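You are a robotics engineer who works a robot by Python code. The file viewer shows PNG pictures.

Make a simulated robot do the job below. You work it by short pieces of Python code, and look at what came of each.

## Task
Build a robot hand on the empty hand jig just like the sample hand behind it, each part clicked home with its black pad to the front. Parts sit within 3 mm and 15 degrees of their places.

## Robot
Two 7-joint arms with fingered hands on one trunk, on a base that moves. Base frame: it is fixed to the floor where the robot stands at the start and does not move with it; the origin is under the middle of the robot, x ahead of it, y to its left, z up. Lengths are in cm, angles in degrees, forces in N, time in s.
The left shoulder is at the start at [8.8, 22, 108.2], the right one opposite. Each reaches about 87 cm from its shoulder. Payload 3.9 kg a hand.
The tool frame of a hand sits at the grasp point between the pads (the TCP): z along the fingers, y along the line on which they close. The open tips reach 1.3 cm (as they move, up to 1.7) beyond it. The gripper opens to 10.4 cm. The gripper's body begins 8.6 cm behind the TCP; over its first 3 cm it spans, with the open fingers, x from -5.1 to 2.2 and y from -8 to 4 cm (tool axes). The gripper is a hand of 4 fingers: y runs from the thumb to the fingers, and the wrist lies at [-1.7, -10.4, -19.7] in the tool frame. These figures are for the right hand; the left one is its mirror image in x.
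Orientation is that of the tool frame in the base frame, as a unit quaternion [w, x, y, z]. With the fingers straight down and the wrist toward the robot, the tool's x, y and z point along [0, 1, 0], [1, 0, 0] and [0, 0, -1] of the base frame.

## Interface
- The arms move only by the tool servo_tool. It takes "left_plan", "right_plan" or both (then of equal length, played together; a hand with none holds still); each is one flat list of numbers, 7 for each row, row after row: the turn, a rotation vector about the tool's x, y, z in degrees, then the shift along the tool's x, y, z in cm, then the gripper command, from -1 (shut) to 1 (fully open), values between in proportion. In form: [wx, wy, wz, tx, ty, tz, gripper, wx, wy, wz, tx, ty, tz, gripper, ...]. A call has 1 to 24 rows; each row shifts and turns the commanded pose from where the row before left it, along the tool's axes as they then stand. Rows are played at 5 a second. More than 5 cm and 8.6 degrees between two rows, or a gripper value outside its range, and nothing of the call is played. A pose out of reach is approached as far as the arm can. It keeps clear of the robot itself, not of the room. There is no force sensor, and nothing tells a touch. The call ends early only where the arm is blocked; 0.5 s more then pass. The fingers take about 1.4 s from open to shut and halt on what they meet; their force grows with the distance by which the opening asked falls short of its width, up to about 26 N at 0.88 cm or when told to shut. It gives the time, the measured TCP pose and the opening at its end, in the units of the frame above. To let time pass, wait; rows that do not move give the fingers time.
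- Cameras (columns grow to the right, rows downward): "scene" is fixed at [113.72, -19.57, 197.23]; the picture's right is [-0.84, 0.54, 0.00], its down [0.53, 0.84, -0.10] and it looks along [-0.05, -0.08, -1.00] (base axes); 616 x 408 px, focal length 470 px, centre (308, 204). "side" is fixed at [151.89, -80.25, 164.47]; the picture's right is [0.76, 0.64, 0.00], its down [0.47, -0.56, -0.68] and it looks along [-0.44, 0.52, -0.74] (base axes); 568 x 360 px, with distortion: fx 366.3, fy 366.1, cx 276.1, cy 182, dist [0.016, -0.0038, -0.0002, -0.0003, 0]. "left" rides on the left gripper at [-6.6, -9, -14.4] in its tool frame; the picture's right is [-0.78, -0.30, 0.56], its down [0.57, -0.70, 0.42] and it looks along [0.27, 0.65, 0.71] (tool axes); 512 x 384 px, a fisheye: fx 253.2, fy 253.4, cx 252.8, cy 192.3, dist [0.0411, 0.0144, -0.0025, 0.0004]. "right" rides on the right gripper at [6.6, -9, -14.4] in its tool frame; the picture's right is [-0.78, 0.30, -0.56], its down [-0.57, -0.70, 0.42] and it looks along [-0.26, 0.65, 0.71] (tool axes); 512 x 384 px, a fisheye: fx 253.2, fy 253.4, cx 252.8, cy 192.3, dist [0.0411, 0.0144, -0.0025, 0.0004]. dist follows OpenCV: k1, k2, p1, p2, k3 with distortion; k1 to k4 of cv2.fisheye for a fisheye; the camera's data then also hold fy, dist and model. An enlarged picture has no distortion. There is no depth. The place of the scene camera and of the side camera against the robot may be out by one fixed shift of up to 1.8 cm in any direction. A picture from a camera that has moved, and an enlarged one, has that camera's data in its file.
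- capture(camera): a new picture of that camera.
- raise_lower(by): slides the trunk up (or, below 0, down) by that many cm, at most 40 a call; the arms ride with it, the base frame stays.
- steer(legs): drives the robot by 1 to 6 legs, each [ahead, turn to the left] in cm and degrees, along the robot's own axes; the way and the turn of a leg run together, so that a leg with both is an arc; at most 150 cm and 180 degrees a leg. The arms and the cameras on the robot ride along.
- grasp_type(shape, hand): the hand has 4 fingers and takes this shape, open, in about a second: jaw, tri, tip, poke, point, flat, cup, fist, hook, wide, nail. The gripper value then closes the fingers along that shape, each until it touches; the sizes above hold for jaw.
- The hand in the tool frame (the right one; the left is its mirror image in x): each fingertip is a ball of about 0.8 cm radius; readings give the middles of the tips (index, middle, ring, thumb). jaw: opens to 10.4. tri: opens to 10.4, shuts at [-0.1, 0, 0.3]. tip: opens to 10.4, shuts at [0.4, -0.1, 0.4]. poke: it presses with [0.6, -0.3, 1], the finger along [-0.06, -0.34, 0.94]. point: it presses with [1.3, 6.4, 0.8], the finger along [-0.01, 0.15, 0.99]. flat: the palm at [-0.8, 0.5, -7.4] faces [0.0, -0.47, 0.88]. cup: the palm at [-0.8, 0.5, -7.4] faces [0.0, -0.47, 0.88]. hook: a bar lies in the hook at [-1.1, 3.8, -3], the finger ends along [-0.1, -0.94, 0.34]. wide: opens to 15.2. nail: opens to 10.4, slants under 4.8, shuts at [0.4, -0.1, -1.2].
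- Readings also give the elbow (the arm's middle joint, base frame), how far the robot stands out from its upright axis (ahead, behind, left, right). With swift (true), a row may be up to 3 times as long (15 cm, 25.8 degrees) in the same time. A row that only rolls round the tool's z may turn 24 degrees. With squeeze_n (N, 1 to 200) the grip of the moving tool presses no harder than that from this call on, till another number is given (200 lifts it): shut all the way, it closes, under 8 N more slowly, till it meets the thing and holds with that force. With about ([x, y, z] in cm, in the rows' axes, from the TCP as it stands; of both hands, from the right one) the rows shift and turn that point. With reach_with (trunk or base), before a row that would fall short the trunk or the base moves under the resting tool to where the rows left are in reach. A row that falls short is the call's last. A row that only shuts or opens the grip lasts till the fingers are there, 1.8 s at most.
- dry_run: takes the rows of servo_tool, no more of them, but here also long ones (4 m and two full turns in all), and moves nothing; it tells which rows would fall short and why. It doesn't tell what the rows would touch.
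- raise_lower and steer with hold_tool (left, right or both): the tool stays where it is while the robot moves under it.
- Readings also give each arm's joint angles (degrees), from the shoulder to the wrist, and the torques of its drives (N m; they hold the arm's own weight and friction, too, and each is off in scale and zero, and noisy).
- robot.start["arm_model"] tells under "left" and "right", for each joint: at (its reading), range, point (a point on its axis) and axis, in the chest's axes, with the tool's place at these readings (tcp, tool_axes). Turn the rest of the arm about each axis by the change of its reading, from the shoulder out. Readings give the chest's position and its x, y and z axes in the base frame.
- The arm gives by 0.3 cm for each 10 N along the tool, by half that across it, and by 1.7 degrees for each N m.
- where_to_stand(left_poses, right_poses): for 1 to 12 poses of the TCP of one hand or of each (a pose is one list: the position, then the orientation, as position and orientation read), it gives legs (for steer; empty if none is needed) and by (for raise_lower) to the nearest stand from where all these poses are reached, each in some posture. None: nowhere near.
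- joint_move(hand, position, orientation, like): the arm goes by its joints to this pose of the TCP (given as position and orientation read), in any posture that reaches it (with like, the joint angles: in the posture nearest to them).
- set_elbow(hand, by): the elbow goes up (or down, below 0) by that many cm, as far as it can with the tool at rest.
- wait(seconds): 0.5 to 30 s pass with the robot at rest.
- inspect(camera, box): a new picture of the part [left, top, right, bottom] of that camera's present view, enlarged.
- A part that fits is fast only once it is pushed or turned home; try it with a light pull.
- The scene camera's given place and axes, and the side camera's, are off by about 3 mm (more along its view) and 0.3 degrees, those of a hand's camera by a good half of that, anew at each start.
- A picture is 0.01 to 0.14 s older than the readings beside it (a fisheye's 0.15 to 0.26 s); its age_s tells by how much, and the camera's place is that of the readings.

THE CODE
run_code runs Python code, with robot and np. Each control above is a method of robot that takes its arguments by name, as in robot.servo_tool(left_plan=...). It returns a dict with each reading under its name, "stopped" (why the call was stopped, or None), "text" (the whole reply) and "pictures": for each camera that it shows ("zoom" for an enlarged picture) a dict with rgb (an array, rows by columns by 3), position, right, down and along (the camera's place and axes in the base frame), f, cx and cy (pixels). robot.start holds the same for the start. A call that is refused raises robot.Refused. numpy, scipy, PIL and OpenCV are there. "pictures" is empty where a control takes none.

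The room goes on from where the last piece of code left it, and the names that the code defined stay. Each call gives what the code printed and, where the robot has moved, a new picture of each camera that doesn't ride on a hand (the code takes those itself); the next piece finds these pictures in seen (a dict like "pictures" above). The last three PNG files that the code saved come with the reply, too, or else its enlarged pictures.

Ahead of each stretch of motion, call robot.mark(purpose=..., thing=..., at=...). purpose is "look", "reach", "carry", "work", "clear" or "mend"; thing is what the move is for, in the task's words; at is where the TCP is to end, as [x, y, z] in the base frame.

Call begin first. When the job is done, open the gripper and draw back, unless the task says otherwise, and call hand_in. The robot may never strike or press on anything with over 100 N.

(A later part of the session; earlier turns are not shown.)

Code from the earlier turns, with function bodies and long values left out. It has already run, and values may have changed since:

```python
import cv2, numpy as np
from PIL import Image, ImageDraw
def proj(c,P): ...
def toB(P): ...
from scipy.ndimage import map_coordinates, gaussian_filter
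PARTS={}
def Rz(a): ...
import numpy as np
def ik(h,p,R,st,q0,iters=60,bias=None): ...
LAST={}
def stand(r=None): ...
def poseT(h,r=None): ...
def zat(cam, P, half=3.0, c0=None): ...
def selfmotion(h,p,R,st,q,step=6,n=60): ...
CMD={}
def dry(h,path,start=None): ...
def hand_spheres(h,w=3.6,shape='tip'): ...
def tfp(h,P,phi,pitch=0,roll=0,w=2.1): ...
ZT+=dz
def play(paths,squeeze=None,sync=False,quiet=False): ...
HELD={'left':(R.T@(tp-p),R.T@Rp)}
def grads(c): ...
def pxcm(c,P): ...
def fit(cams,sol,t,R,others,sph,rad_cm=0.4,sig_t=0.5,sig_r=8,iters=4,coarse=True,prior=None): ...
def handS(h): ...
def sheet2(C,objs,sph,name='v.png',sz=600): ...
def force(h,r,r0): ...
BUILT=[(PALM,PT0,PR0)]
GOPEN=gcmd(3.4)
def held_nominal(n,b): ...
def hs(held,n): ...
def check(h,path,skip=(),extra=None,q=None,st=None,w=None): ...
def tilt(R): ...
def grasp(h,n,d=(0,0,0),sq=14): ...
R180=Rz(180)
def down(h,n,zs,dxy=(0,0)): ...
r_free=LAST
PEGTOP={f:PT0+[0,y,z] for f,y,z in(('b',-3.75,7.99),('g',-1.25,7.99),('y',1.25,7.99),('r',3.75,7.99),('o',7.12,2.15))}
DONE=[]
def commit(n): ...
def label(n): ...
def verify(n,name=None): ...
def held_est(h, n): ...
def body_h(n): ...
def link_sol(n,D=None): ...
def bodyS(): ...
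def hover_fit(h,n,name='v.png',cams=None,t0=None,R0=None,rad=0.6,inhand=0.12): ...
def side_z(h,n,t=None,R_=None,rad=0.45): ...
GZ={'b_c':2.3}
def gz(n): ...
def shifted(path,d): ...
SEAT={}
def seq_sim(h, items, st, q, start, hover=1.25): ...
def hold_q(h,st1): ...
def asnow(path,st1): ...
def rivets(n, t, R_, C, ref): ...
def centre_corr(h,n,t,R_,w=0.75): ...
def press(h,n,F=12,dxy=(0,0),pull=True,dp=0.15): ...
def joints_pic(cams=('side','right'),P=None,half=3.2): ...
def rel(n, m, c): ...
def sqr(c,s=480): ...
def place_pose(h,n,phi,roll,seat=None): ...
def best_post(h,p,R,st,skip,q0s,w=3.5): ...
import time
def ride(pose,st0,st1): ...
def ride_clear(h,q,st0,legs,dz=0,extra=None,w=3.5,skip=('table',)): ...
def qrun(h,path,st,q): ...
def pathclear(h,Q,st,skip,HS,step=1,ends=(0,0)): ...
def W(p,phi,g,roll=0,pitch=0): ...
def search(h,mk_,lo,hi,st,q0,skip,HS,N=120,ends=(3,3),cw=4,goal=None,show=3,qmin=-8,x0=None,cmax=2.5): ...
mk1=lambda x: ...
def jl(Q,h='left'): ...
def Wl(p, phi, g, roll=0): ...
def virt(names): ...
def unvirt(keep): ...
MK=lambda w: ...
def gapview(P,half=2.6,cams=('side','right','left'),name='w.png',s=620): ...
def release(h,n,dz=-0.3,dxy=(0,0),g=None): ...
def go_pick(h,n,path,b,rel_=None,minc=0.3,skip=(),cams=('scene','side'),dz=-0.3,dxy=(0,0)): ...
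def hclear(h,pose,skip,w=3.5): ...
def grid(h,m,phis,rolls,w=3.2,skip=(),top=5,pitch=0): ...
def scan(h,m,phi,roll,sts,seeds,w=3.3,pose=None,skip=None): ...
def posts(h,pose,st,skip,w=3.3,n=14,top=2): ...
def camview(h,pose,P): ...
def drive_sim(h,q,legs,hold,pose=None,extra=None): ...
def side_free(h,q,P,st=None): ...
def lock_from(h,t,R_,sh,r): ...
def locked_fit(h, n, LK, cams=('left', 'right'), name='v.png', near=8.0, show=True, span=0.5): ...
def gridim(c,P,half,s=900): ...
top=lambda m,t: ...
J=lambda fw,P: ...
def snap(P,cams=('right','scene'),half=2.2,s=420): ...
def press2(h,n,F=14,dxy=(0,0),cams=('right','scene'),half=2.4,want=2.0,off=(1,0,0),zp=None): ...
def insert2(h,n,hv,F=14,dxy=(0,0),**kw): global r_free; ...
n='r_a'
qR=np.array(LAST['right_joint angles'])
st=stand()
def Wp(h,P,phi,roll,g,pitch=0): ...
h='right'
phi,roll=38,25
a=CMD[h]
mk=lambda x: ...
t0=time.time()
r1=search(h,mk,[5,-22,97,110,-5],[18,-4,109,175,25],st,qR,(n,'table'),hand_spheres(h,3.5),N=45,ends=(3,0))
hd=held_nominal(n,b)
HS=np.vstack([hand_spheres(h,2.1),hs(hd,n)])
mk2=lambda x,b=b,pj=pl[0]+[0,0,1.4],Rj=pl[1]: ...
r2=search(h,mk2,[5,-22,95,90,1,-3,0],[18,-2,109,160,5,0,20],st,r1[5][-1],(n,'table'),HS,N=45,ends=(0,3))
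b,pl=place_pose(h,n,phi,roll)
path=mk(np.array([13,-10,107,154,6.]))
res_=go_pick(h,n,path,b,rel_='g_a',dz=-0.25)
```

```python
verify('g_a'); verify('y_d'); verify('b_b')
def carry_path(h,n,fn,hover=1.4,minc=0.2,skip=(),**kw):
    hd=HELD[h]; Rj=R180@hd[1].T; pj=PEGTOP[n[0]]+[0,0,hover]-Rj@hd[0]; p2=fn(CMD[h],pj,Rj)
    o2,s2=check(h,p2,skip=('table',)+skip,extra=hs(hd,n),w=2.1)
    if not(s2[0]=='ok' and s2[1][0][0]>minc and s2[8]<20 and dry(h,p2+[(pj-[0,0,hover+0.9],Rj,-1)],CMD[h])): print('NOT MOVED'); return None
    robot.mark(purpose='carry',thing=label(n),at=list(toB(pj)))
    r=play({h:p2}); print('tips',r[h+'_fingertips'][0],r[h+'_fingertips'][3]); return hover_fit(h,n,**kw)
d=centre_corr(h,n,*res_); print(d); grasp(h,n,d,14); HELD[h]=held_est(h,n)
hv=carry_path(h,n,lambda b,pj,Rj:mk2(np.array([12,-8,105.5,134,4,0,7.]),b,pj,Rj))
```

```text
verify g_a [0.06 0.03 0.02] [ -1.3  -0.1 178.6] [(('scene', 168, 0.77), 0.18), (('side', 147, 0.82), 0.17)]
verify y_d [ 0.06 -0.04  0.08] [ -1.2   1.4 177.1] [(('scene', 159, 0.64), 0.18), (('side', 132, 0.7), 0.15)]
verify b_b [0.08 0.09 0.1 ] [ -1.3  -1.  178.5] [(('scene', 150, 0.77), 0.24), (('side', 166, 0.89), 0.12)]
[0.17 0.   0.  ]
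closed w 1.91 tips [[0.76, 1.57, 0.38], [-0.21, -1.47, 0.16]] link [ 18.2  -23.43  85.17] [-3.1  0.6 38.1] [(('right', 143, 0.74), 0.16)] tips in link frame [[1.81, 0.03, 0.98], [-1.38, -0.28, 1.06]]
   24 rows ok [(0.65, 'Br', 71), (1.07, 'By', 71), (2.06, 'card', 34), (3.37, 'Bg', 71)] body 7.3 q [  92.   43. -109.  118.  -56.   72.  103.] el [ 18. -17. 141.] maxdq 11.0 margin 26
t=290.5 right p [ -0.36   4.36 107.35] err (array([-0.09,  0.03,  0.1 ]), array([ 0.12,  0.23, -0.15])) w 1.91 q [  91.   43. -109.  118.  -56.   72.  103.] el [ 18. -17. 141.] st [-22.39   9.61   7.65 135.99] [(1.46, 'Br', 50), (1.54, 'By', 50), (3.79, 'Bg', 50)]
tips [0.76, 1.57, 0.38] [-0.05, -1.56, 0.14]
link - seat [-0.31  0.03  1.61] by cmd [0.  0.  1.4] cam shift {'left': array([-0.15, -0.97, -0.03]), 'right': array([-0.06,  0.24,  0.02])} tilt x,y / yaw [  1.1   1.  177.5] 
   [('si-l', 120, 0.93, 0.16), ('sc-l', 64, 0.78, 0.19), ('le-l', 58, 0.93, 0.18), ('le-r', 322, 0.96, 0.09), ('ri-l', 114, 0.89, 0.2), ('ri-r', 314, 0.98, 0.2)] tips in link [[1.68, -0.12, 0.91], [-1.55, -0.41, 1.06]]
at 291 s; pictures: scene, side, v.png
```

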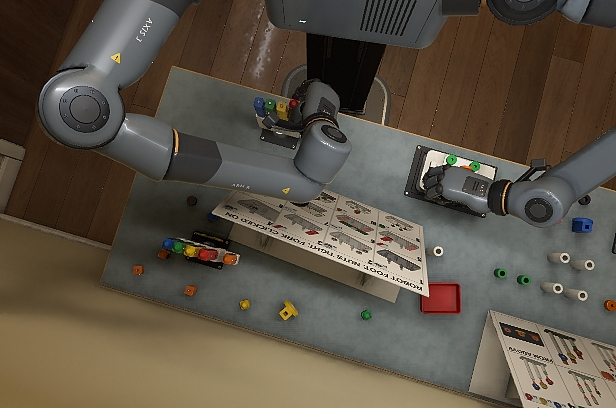

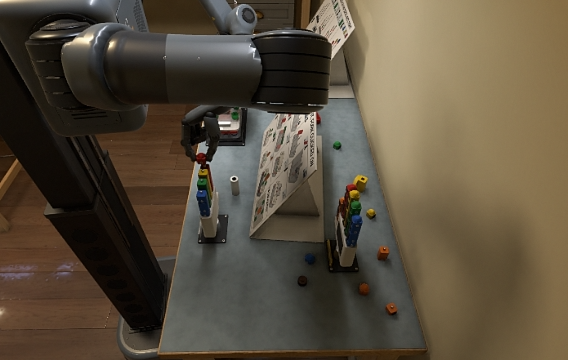

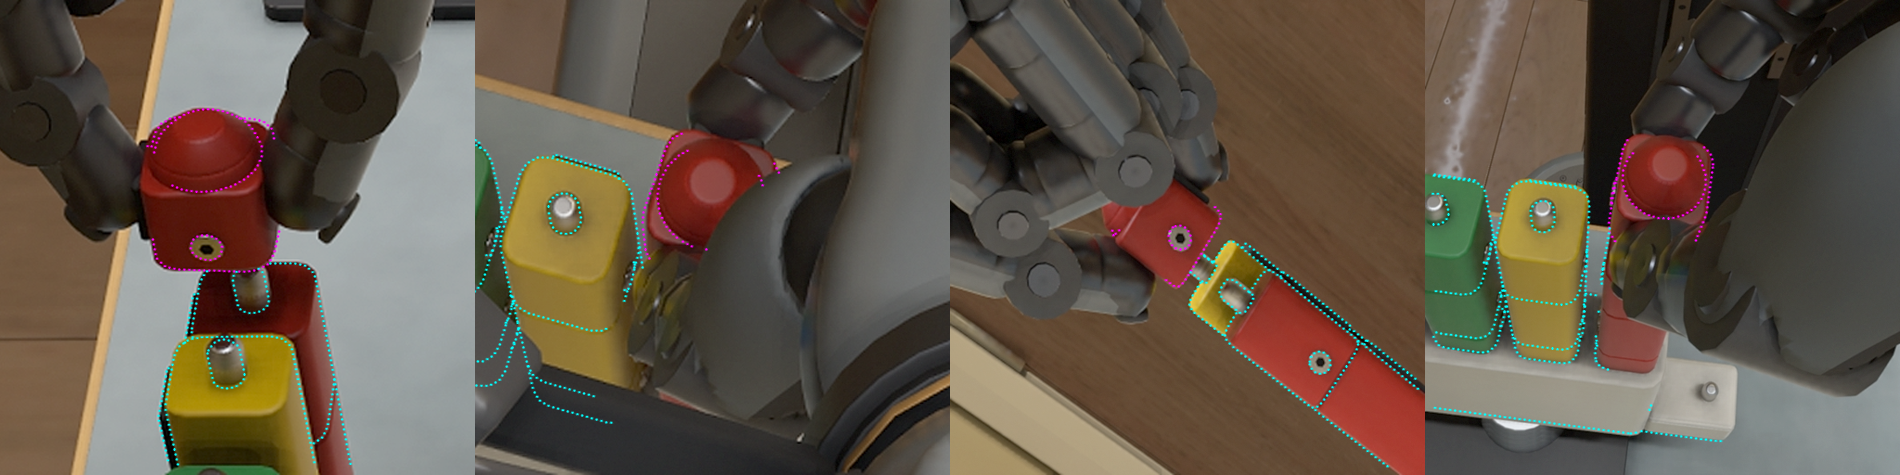

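```python
ok=insert2(h,n,hv,dxy=(0.04,0),cams=('side','left'),off=(0,0,0.3))
```

```text
on peg: force [-0.2  0.3 -5.2] lag [0.02 0.13 0.33]
RESISTS
at 292 s; pictures: scene, side
```

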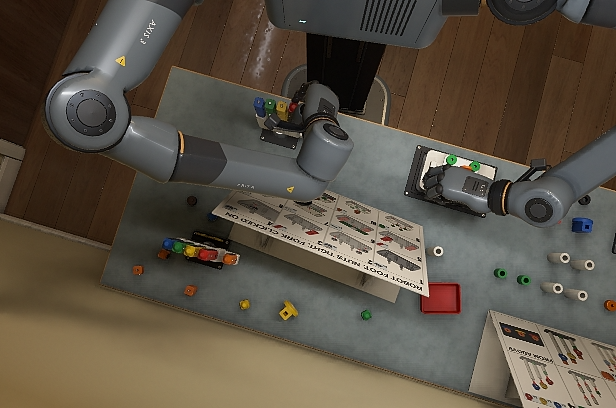

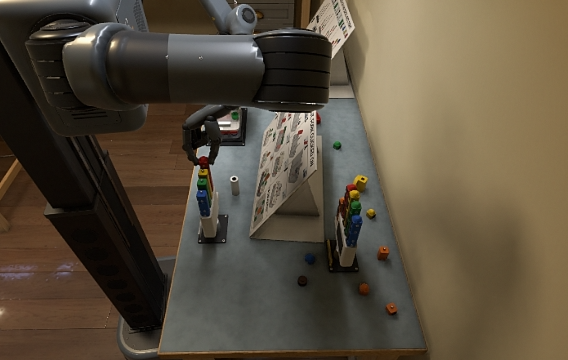

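```python
hv=hover_fit(h,n,t0=PEGTOP['r']+[0,0,.5],R0=R180,rad=0.45,inhand=0.3); print(LAST['right_fingertips'])
```

```text
link - seat [0.01 0.05 0.54] by cmd [ 0.04 -0.    0.25] cam shift {'left': array([-0.18, -0.58,  0.04]), 'right': array([-0.04,  0.03,  0.08])} tilt x,y / yaw [  0.1   0.6 184. ] 
   [('si-l', 116, 0.94, 0.15), ('sc-l', 62, 0.89, 0.23), ('le-l', 60, 0.95, 0.18), ('le-r', 301, 0.97, 0.12), ('ri-l', 107, 0.88, 0.14), ('ri-r', 362, 0.97, 0.17)] tips in link [[1.45, -0.06, 1.0], [-1.73, -0.14, 1.08]]
[[0.8, 1.51, 0.29], [-1.09, -0.19, -5.82], [-3.0, -0.35, -6.47], [-0.05, -1.56, 0.14]]
at 292 s; pictures: v.png
```

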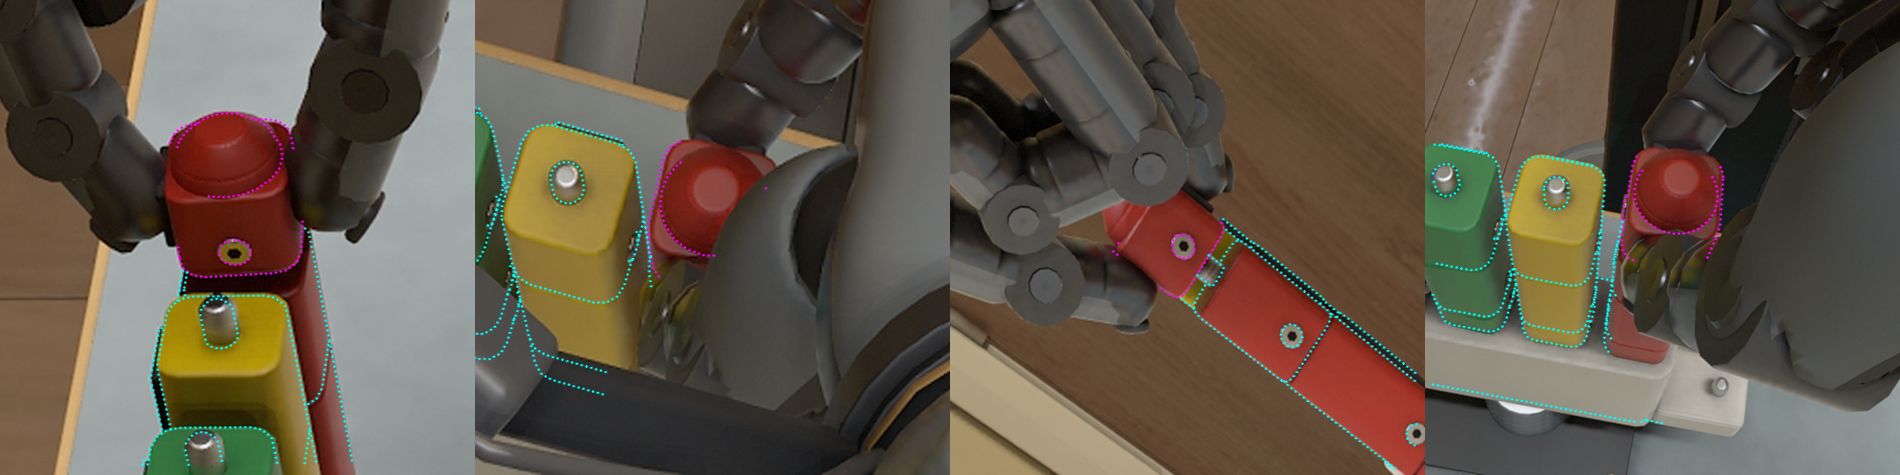

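```python
P=PEGTOP['r']+[0,0,.3]; Cc={k:zat(k,P,2.4) for k in('left','side','scene','right')}
Image.fromarray(np.vstack([np.hstack([gridim(Cc[k],P,1.9,700)[0] for k in ks]) for ks in(('left','side'),('scene','right'))])).save('w.png')
iB=DONE.index('r_d')+1; others=[B for i,B in enumerate(BUILT) if i!=iB]+[(link_sol(n),hv[0],hv[1])]
C2=[zat(k,SEAT['r_d']+[0,0,1.3],3.6) for k in('side','scene')]
t,R_,info=fit(C2,link_sol('r_d'),SEAT['r_d'],R180,others,bodyS(),rad_cm=0.25); print('r_d top',(t+R_@[0,0,2.55]-PEGTOP['r']).round(2),tilt(R_),info)
```

```text
r_d top [ 0.   -0.06  0.09] [  0.5  -0.5 178.1] [(('side', 52, 0.65), 0.06)]
at 292 s; pictures: w.png
```

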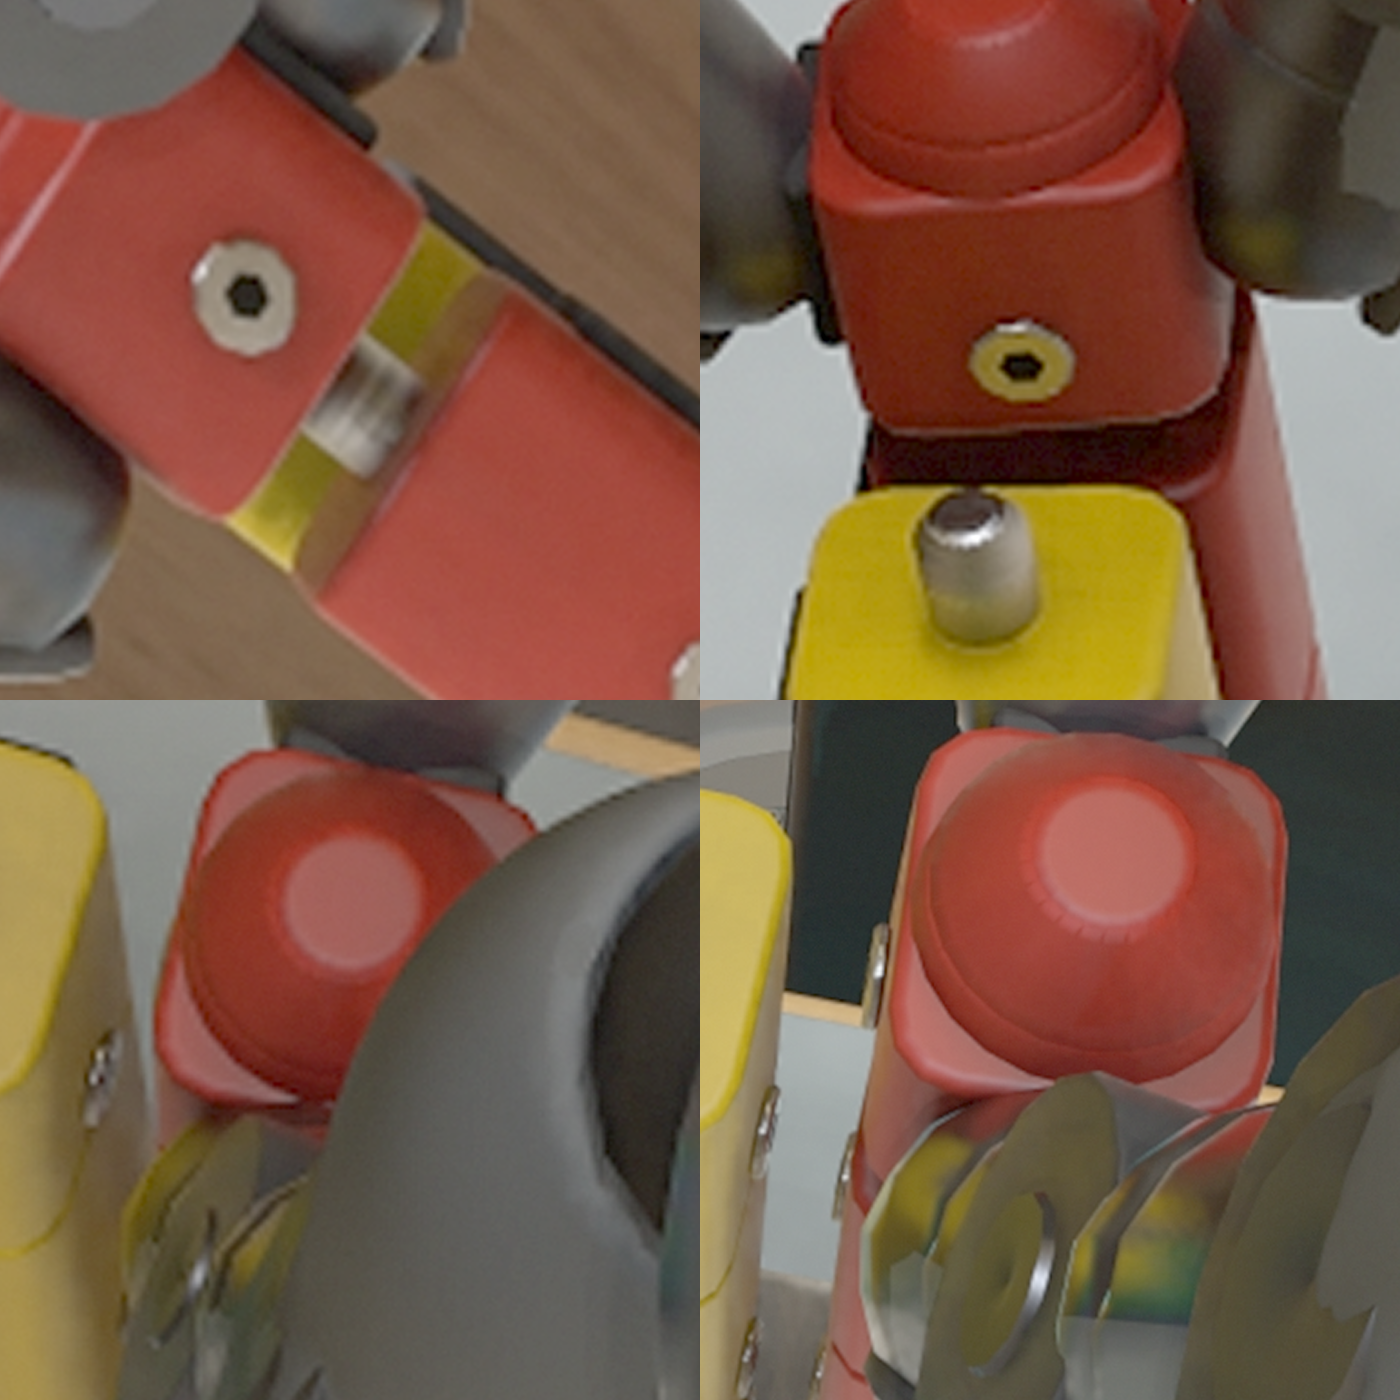

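```python
r=down(h,n,[0.27,0.2],(0.07,-0.08)); print(force(h,r,r_free),(poseT(h)[0]-CMD[h][0]).round(2))
Image.fromarray(np.hstack([gridim(zat(k,P,2.4),P,1.9,500)[0] for k in('left','side','right')])).save('w.png')
```

```text
[-0.2 -0.3 -6.8] [-0.1   0.08  0.26]
at 293 s; pictures: scene, side, w.png
```

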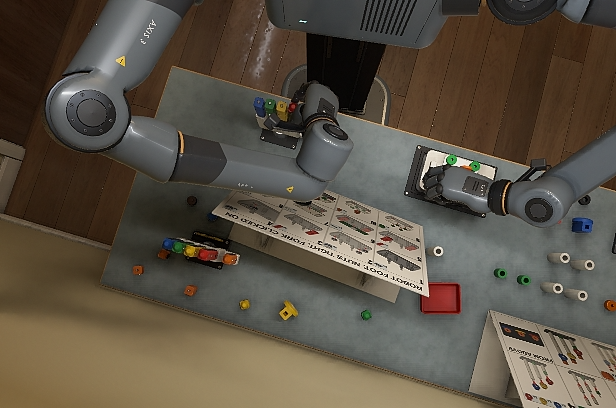

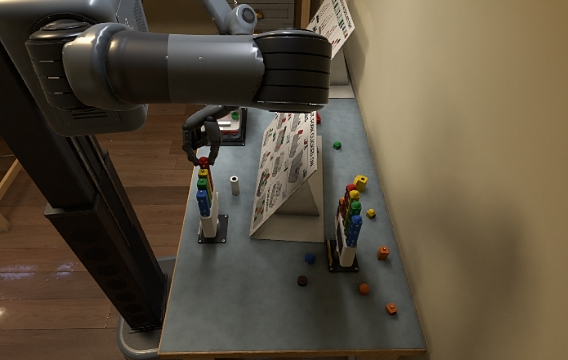

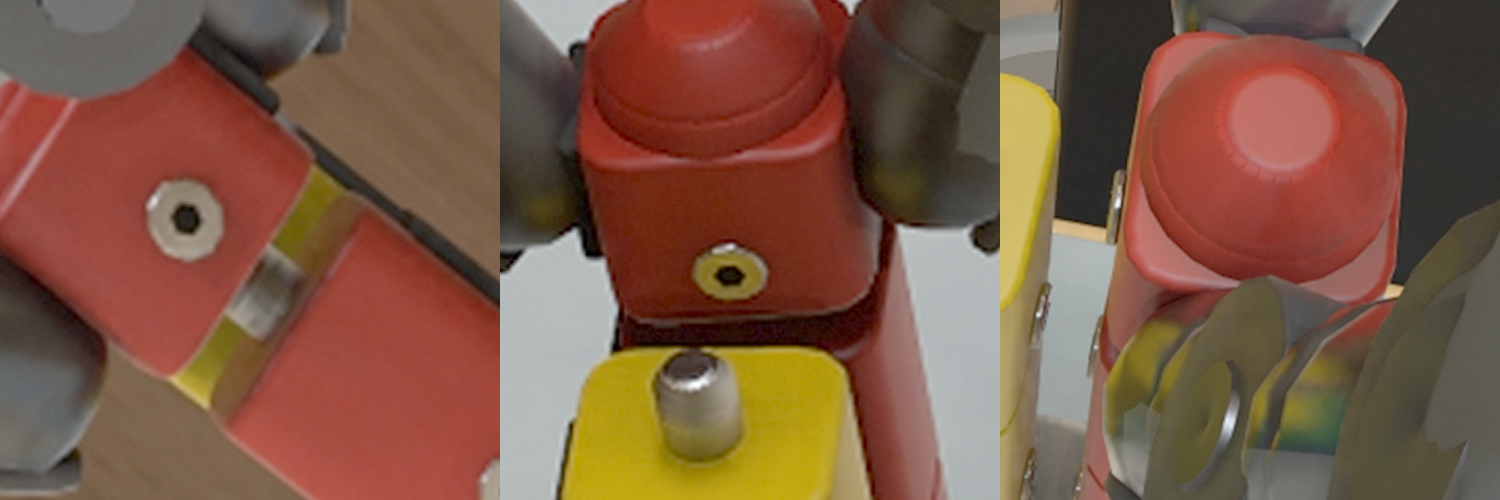

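```python
hv=hover_fit(h,n,t0=PEGTOP['r']+[0,0,.5],R0=R180,rad=0.3,inhand=0.3)
cR=zat('right',P+[0,0,-1],4.0); sph=bodyS(); grads(cR)
iB=DONE.index('r_d')+1; others=[B for i,B in enumerate(BUILT) if i!=iB]
ta,Ra,info=fit([cR],link_sol(n),hv[0],hv[1],BUILT,sph,rad_cm=0.3,prior=lambda t,R:np.r_[(t[2]-hv[0][2])/0.01]); print('tip',(ta-PEGTOP['r']).round(2),tilt(Ra),info)
im,inv,fw=gridim(cR,P+[0,0,-1],2.6,1000); sh_=ta-hv[0]
for tt,RR in((ta,Ra),(SEAT['r_d']+[sh_[0],0,0.04],R180),(SEAT['r_b']+[sh_[0],0,0],R180),(SEAT['y_d']+[sh_[0],0,0.08],R180)):
    x,y=fw(tt+RR@[0,1.03,0.59])[0]; cv2.drawMarker(im,(int(x),int(y)),(255,0,255),cv2.MARKER_CROSS,16,1); print(round(x),round(y))
print(J(fw,P).round()); Image.fromarray(im).save('w.png')
```

```text
link - seat [-0.    0.01  0.44] by cmd [ 0.07 -0.08  0.2 ] cam shift {'left': array([-0.17, -0.54,  0.05]), 'right': array([-0.08,  0.05,  0.16])} tilt x,y / yaw [  0.1  -0.2 183.7] 
   [('si-l', 118, 0.96, 0.16), ('sc-l', 60, 0.85, 0.17), ('le-l', 54, 1.0, 0.19), ('le-r', 296, 0.98, 0.11), ('ri-l', 113, 0.91, 0.14), ('ri-r', 349, 0.97, 0.17)] tips in link [[1.58, 0.01, 1.05], [-1.61, -0.09, 1.13]]
tip [ 0.1  -0.05  0.44] [  1.1   0.2 184.1] [(('right', 150, 0.77), 0.14)]
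308 362
289 565
258 779
-168 444
[[-33. 197.  20.]
 [187.  38. -77.]]
at 293 s; pictures: v.png, w.png
```

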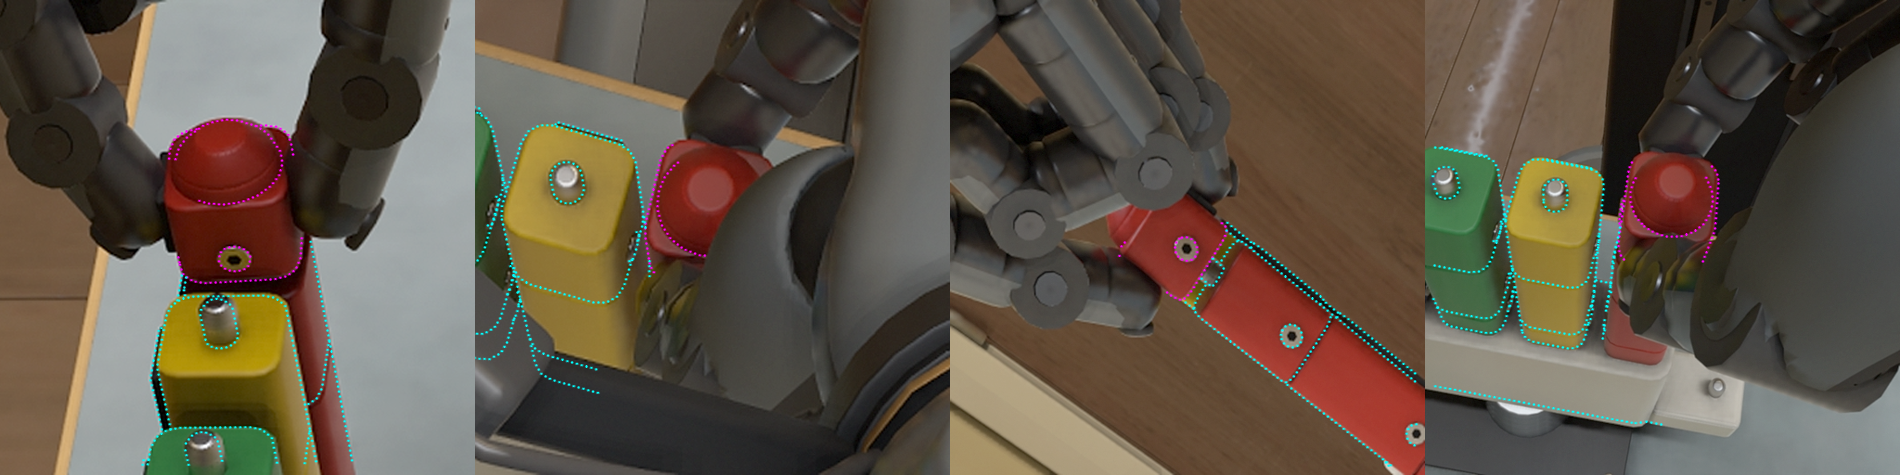

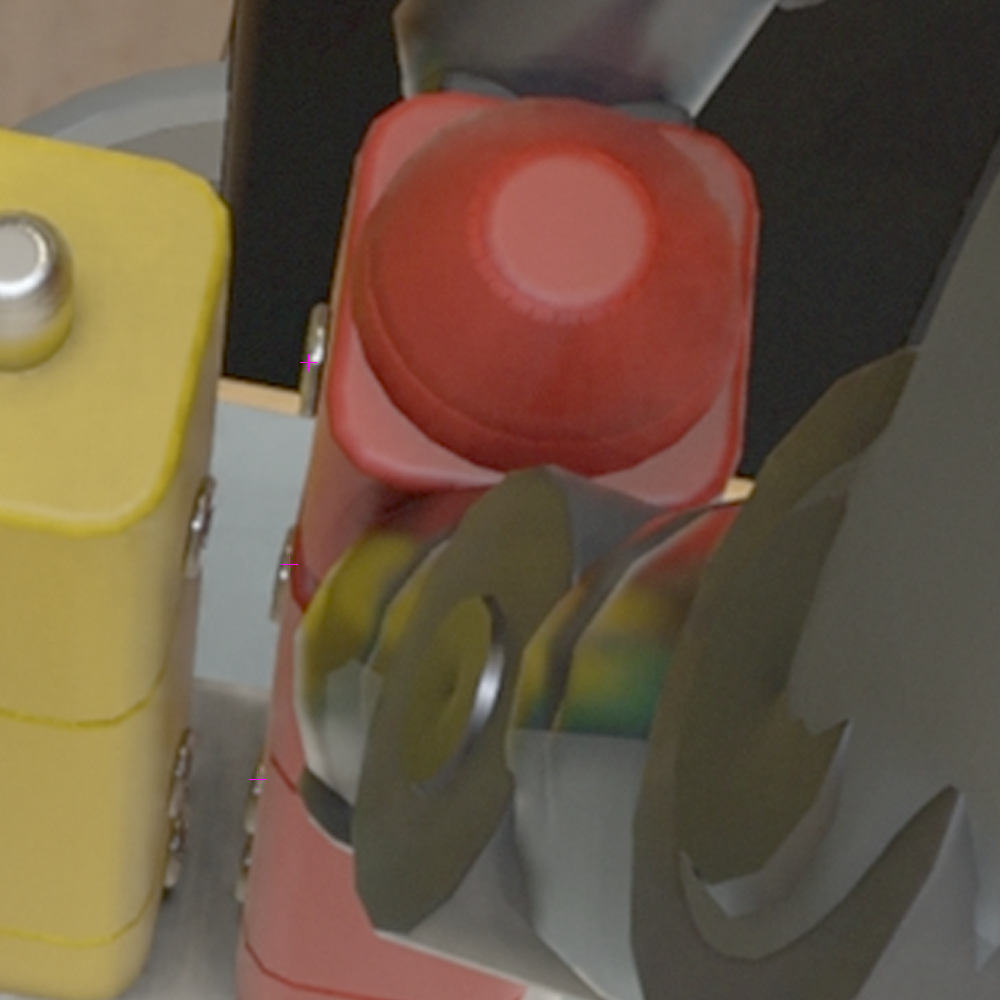

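```python
ims=[]
for zs in([0.05,-0.1],[-0.25,-0.4]):
    r=down(h,n,zs,(0.07,-0.06)); fz=force(h,r,r_free); print(zs[-1],fz,(poseT(h)[0]-CMD[h][0]).round(2),r['right_fingertips'][0],r['right_fingertips'][3]); ims.append(gridim(zat('left',P,2.4),P,1.9,500)[0])
    if fz[2]<-13: break
Image.fromarray(np.hstack(ims)).save('w.png')
```

```text
-0.1 [ 0.6  0.  -9.1] [-0.12  0.11  0.46] [0.8, 1.51, 0.29] [-0.05, -1.56, 0.14]
-0.4 [ 0.4 -0.  -9.8] [-0.02  0.17  0.52] [0.8, 1.51, 0.29] [-0.05, -1.56, 0.14]
at 294 s; pictures: scene, side, w.png
```

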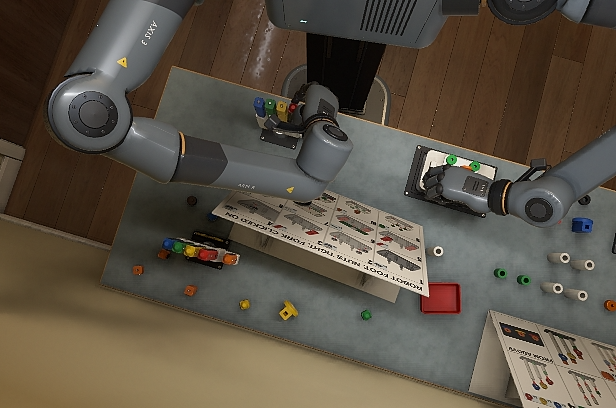

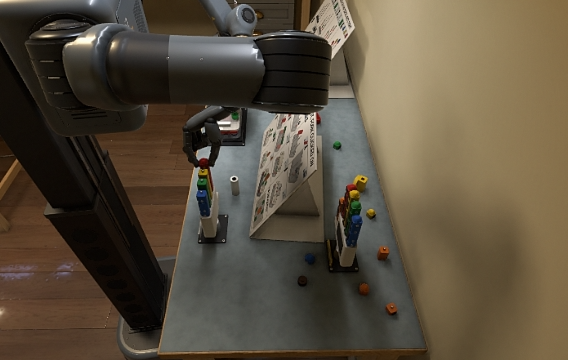

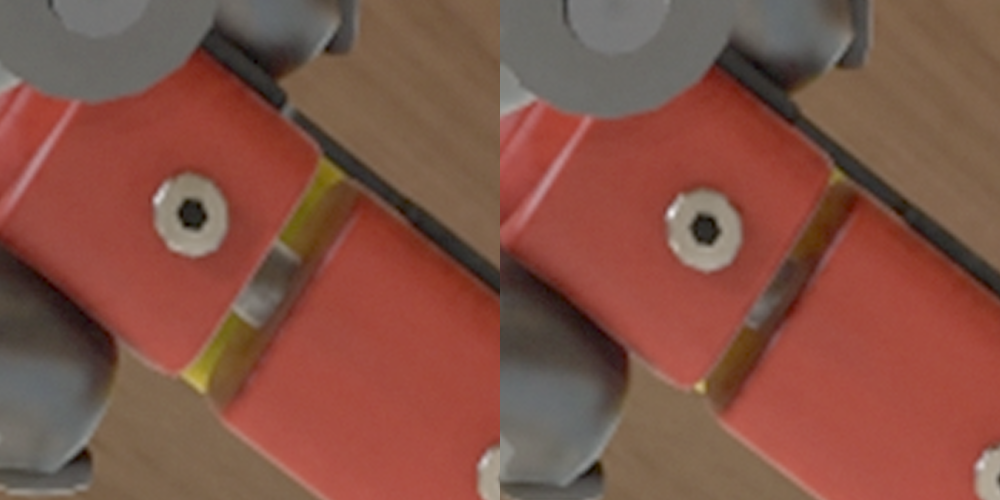

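```python
ims=[]
for zs in([-0.6,-0.75],[-0.9,-1.0]):
    r=down(h,n,zs,(0.07,-0.06)); fz=force(h,r,r_free); print(zs[-1],fz,(poseT(h)[0]-CMD[h][0]).round(2),r['right_fingertips'][0],r['right_fingertips'][3]); ims.append(gridim(zat('left',P,2.4),P,1.9,500)[0]); zl=zs[-1]
    if fz[2]<-15: break
Image.fromarray(np.hstack(ims)).save('w.png')
```

```text
-0.75 [  0.9   1.1 -17.3] [-0.28  0.11  0.66] [0.8, 1.51, 0.29] [-0.05, -1.56, 0.14]
at 294 s; pictures: scene, side, w.png
```

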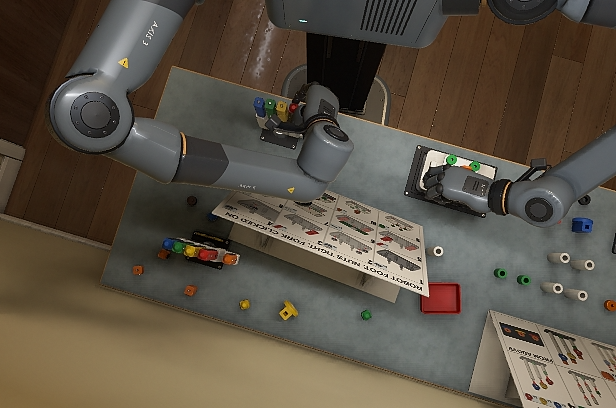

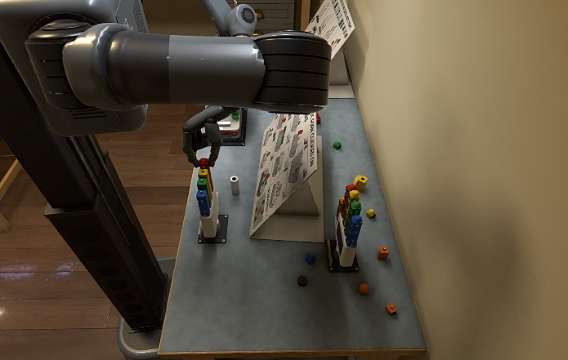

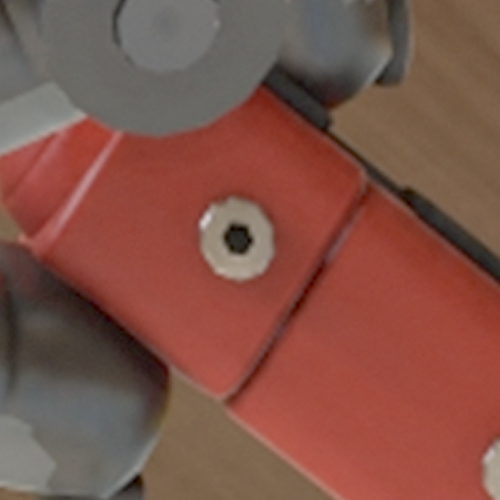

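```python
def ease_pull(h,n,zp,fz,dxy=(0,0),want=2.0):
    z=zp+(-fz[2]-2.5)/28; r=down(h,n,[(zp+z)/2,z],dxy); f1=force(h,r,r_free); print('eased at %.2f: force'%z,f1)
    for k in range(3):
        if f1[2]>want-0.9: break
        z+=np.clip((want-f1[2])/32,0.06,0.2); r=down(h,n,[z],dxy); f1=force(h,r,r_free); print('pulled at %.2f: force'%z,f1)
    return f1
f1=ease_pull(h,n,zl,fz,(0.07,-0.06))
Image.fromarray(np.hstack([gridim(zat(k,P-[0,0,1],3.6),P-[0,0,1],3.2,600)[0] for k in('left','side','scene')])).save('w.png')
```

```text
eased at -0.22: force [ 1.7 -0.8 -4.7]
pulled at -0.02: force [ 2.4 -1.6 -0.6]
pulled at 0.06: force [ 0.3 -0.9  1. ]
pulled at 0.12: force [ 1.1 -1.2  3.4]
at 296 s; pictures: scene, side, w.png
```

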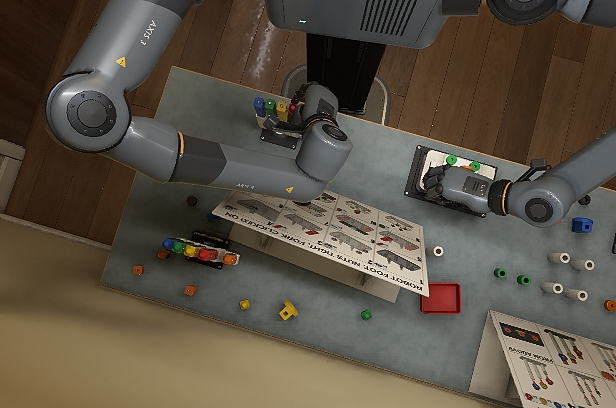

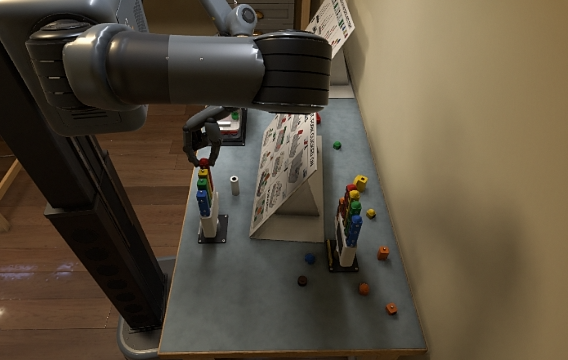

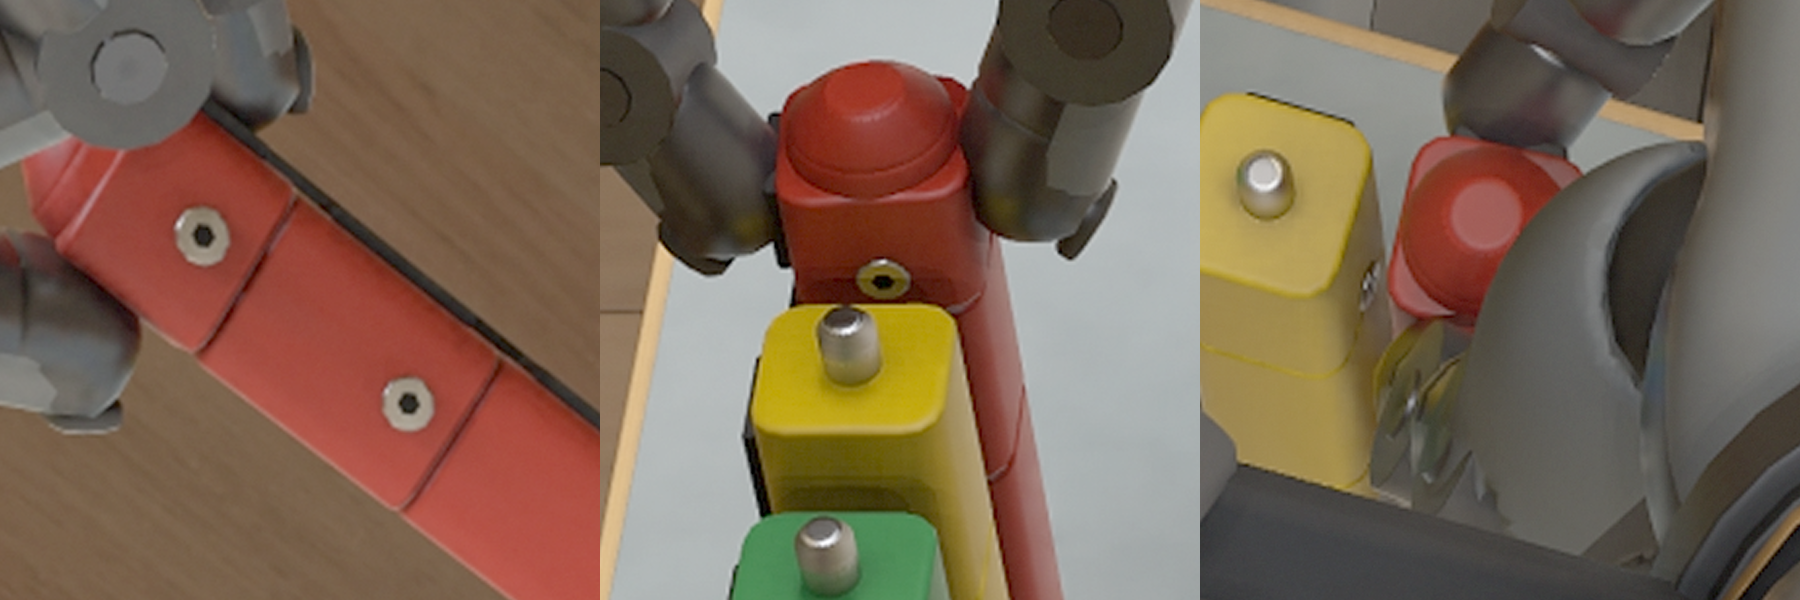

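```python
def rivet_z(c,names,side=1,half=0.6):
    out=[]
    for m in names:
        t=SEAT[m] if m in SEAT else BUILT[DONE.index(m)+1][1]; Pw=t+[0,side*1.03,0.59]; u,v=proj(c,Pw)[0]; kk=pxcm(c,Pw); r=int(half*kk)
        im=c['rgb'][int(v)-r:int(v)+r,int(u)-r:int(u)+r].astype(float); g=gaussian_filter(im.max(2),0.04*kk)
        ring=gaussian_filter(im.min(2),0.2*kk); sc=ring-g*0.6; y,x=np.unravel_index(sc.argmax(),sc.shape)
        yy,xx=np.mgrid[:2*r,:2*r]; w=np.clip(np.percentile(g[np.hypot(yy-y,xx-x)<0.2*kk],50)*0.7-g,0,None)*(np.hypot(yy-y,xx-x)<0.16*kk)
        q=np.array([(w*xx).sum(),(w*yy).sum()])/w.sum()+[int(u)-r,int(v)-r]
        Jm=np.array([(proj(c,Pw+e*.01)[0]-proj(c,Pw)[0])/.01 for e in np.eye(3)[[0,2]]]).T; out.append(np.linalg.solve(Jm,q-[u,v]))
    return np.round(out,3)
for k in range(2):
    cL=zat('left',SEAT['r_d']+[0,0,-1],6.5); print(rivet_z(cL,['r_c','r_b','r_d','r_a']).tolist())
print([round(body_h(m),2) for m in('r_c','r_b','r_d')])
Image.fromarray(sqr(cL,900)).save('w.png')
```

```text
[[0.1, -0.156], [0.093, -0.096], [0.134, -0.059], [0.087, 0.004]]
[[0.1, -0.157], [0.093, -0.096], [0.134, -0.059], [0.087, 0.004]]
[np.float64(1.56), np.float64(3.8), np.float64(2.55)]
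at 296 s; pictures: w.png
```

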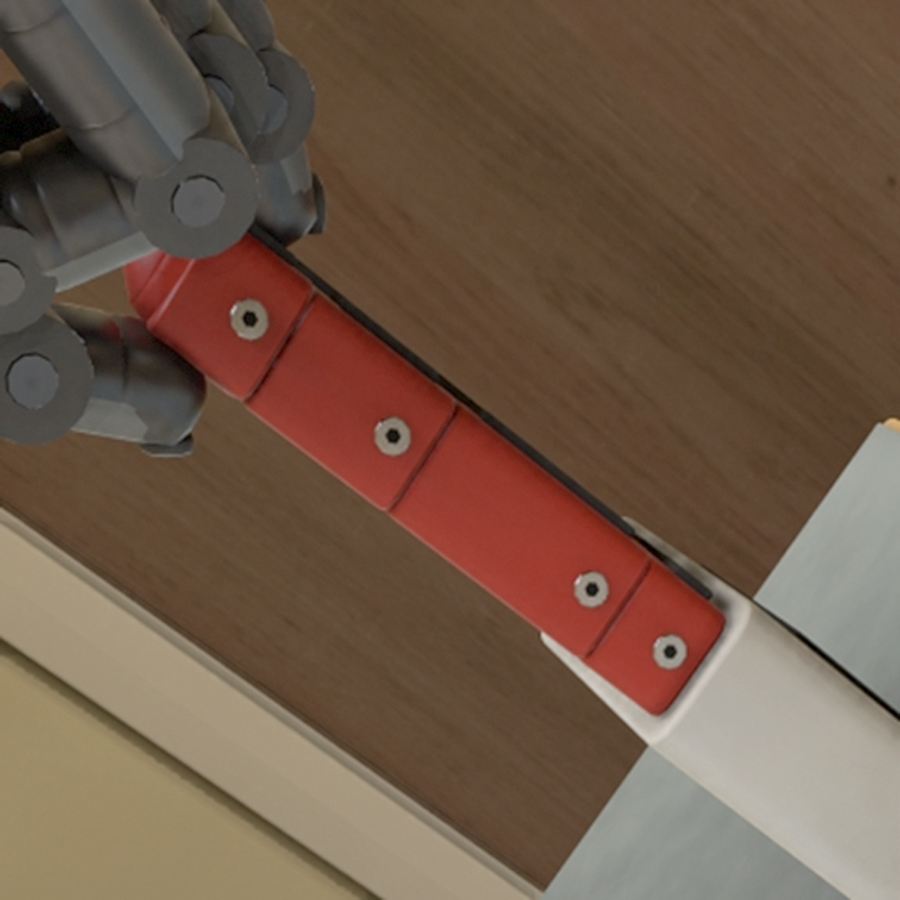

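```python
commit('r_a'); n='y_b'; GZ[n]=1.0; qR=np.array(LAST['right_joint angles']); st=stand(); a=CMD[h]
phi,roll=-58,5; b,pl=place_pose(h,n,phi,roll); print(hclear(h,b,(n,'table')))
mk=lambda x:MK([(a[0],a[1],GOPEN),(a[0]+[0,0,4.3],a[1],GOPEN),Wp(h,x[:3],x[3],x[4],GOPEN),Wp(h,x[5:8],x[8],x[9],GOPEN),(b[0]+[x[10],0,x[11]],b[1],GOPEN),(b[0]+[0,0,4],b[1],GOPEN),(b[0],b[1],GOPEN)])
t0=time.time(); r1=search(h,mk,[8,-6,112,190,0,28,-2,114,250,-5,-2,12],[20,8,118,240,25,38,8,120,302,15,0,24],st,qR,(n,'table'),hand_spheres(h,3.5),N=120,ends=(3,0),cmax=2.2,qmin=-14); print(time.time()-t0)
if r1: print(r1[5][::2].round()); check(h,r1[6],skip=(n,'table'))
```

```text
[(2.25, 'wall', 50), (2.78, 'samplethumb', 35), (2.94, 'signal', 27), (4.4, 'sample', 34)]
  sc 9.8 [20.0, -6.0, 114.0, 240.0, 21.0, 36.0, 2.0, 117.0, 299.0, 9.0, -1.0, 17.0] dq 10 m 11 c 2.1 28 rows; end [  74.   15. -110.   38. -108.   71.  -48.]
  sc 9.6 [20.0, -6.0, 114.0, 240.0, 24.0, 36.0, 3.0, 117.0, 302.0, 12.0, -1.0, 18.0] dq 10 m 12 c 1.8 28 rows; end [  74.   15. -111.   38. -107.   71.  -48.]
  sc 9.4 [20.0, -6.0, 114.0, 240.0, 20.0, 35.0, 4.0, 117.0, 290.0, 15.0, -0.0, 17.0] dq 10 m 12 c 1.7 27 rows; end [  74.   15. -111.   38. -107.   71.  -48.]
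28.126169681549072
[[  91.   42. -110.  117.  -59.   71.  102.]
 [  93.   44. -108.  119.  -56.   74.  101.]
 [  96.   48. -106.  118.  -57.   82.   91.]
 [  98.   51. -106.  116.  -61.   92.   74.]
 [ 100.   55. -106.  114.  -69.   99.   55.]
 [ 102.   59. -107.  113.  -77.  102.   35.]
 [ 104.   57. -106.  109.  -83.  104.   18.]
 [ 105.   55. -105.  104.  -88.  103.   -0.]
 [ 107.   53. -104.   98.  -93.  100.  -18.]
 [ 106.   51. -104.   92.  -97.   95.  -35.]
 [ 100.   43. -106.   82. -100.   89.  -40.]
 [  92.   34. -108.   69. -103.   83.  -43.]
 [  83.   26. -109.   56. -106.   77.  -44.]
 [  77.   18. -110.   44. -107.   73.  -46.]
 [  74.   15. -110.   38. -108.   71.  -48.]]
   28 rows ok [(0.37, 'Br', 26), (1.29, 'By', 26), (2.05, 'card', 50), (2.25, 'wall', 67)] body 7.1 q [  74.   15. -110.   38. -108.   71.  -48.] el [ 16.  -6. 128.] maxdq 10.0 margin 11
at 296 s; pictures: none, as the robot has not moved
```

```python
path=mk(np.array([20,-6,115,240,21,36,2,117.5,299,9,-1,17.]))
o,s=check(h,path,skip=(n,'table'))
k=[i for i,p in enumerate(path) if p[0][0]>37 and p[0][2]<113][0]; print(k,path[k][0].round(1))
if s[0]=='ok' and dry(h,path,CMD[h]):
    release(h,'r_a',-0.22,(-0.03,0.03))
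    robot.mark(purpose='reach',thing=label(n),at=list(toB(b[0])))
    play({h:path[:k+1]}); print('sim',o[k][1].round())
    rest=MK([(path[k][0],path[k][1],GOPEN)]+[p for p in path[k+1:]])
    o2,s2=check(h,rest,skip=(n,'table'))
    cL=zat('left',SEAT['r_d']+[0,0,-1],6.5); print(rivet_z(cL,['r_c','r_b','r_d','r_a']).tolist())
    p=PARTS[n]; C={cam:zat(cam,np.r_[p['xy'],86.3],3.5) for cam in('scene','side','right')}
    sheet2(C,[[(link_sol(n),np.r_[p['xy'],ZT],Rz(p['yaw']))]],handS(h),'v.png',sz=420)
```

```text
28 rows ok [(0.37, 'Br', 26), (1.29, 'By', 26), (2.25, 'wall', 67), (2.51, 'card', 50)] body 7.1 q [  74.   15. -110.   38. -108.   71.  -48.] el [ 16.  -6. 128.] maxdq 10.0 margin 11
19 [ 38.2   2.7 110.2]
t=302.5 right p [ 38.2    2.64 110.32] err (array([-0.05, -0.05,  0.11]), array([ 0.15,  0.08, -0.18])) w 3.63 q [ 100.   44. -106.   82. -100.   88.  -40.] el [ 17. -16. 145.] st [-22.31   9.49   7.65 136.31] [(5.44, 'sample', 37), (5.63, 'wall', 67), (8.84, 'card', 40)]
sim [ 100.   44. -106.   82. -100.   89.  -40.]
   10 rows ok [(2.26, 'wall', 67), (2.74, 'samplethumb', 52), (2.95, 'signal', 44), (3.7, 'sample', 34)] body 20.0 q [  74.   15. -110.   37. -108.   71.  -48.] el [ 16.  -6. 128.] maxdq 7.0 margin 28
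[[-0.077, -0.093], [-0.096, -0.039], [-0.091, -0.014], [-0.17, 0.041]]
at 303 s; pictures: scene, side, v.png
```

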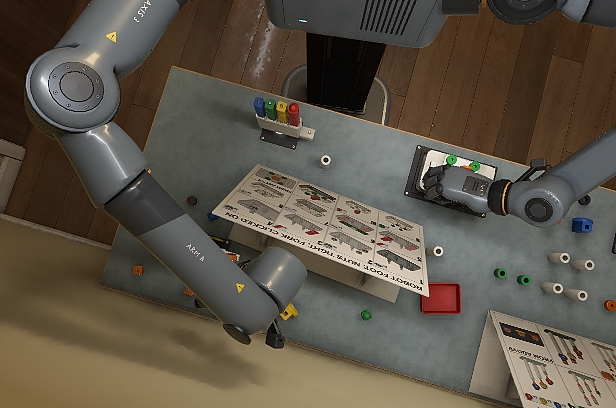

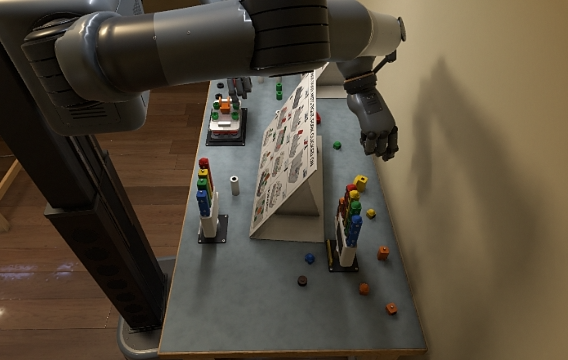

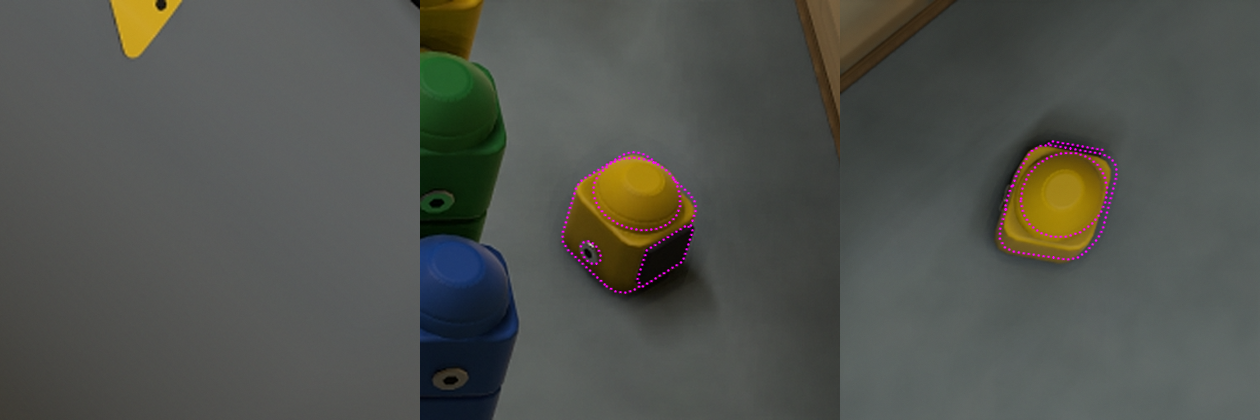

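```python
res_=go_pick(h,n,rest,b)
```

```text
10 rows ok [(2.26, 'wall', 67), (2.74, 'samplethumb', 52), (2.95, 'signal', 44), (3.7, 'sample', 34)] body 20.0 q [  74.   15. -110.   37. -108.   71.  -48.] el [ 16.  -6. 128.] maxdq 7.0 margin 28
t=304.8 right p [41.48  3.65 86.68] err (array([-0.11,  0.14,  0.22]), array([0.17, 0.  , 0.07])) w 3.63 q [  74.   15. -110.   38. -108.   71.  -48.] el [ 16.  -6. 128.] st [-22.31   9.63   7.65 136.28] [(0.38, 'table', 26), (0.56, 'y_b', 26), (2.2, 'wall', 67)]
hand cam: link off map [0.12 0.4 ] yaw -56.5/-56.5 [(('right', 255, 0.58), 0.14)] tips in link frame [[2.71, -0.39, 1.2], [-2.24, -0.12, 1.27]]
at 305 s; pictures: scene, side, v.png
```

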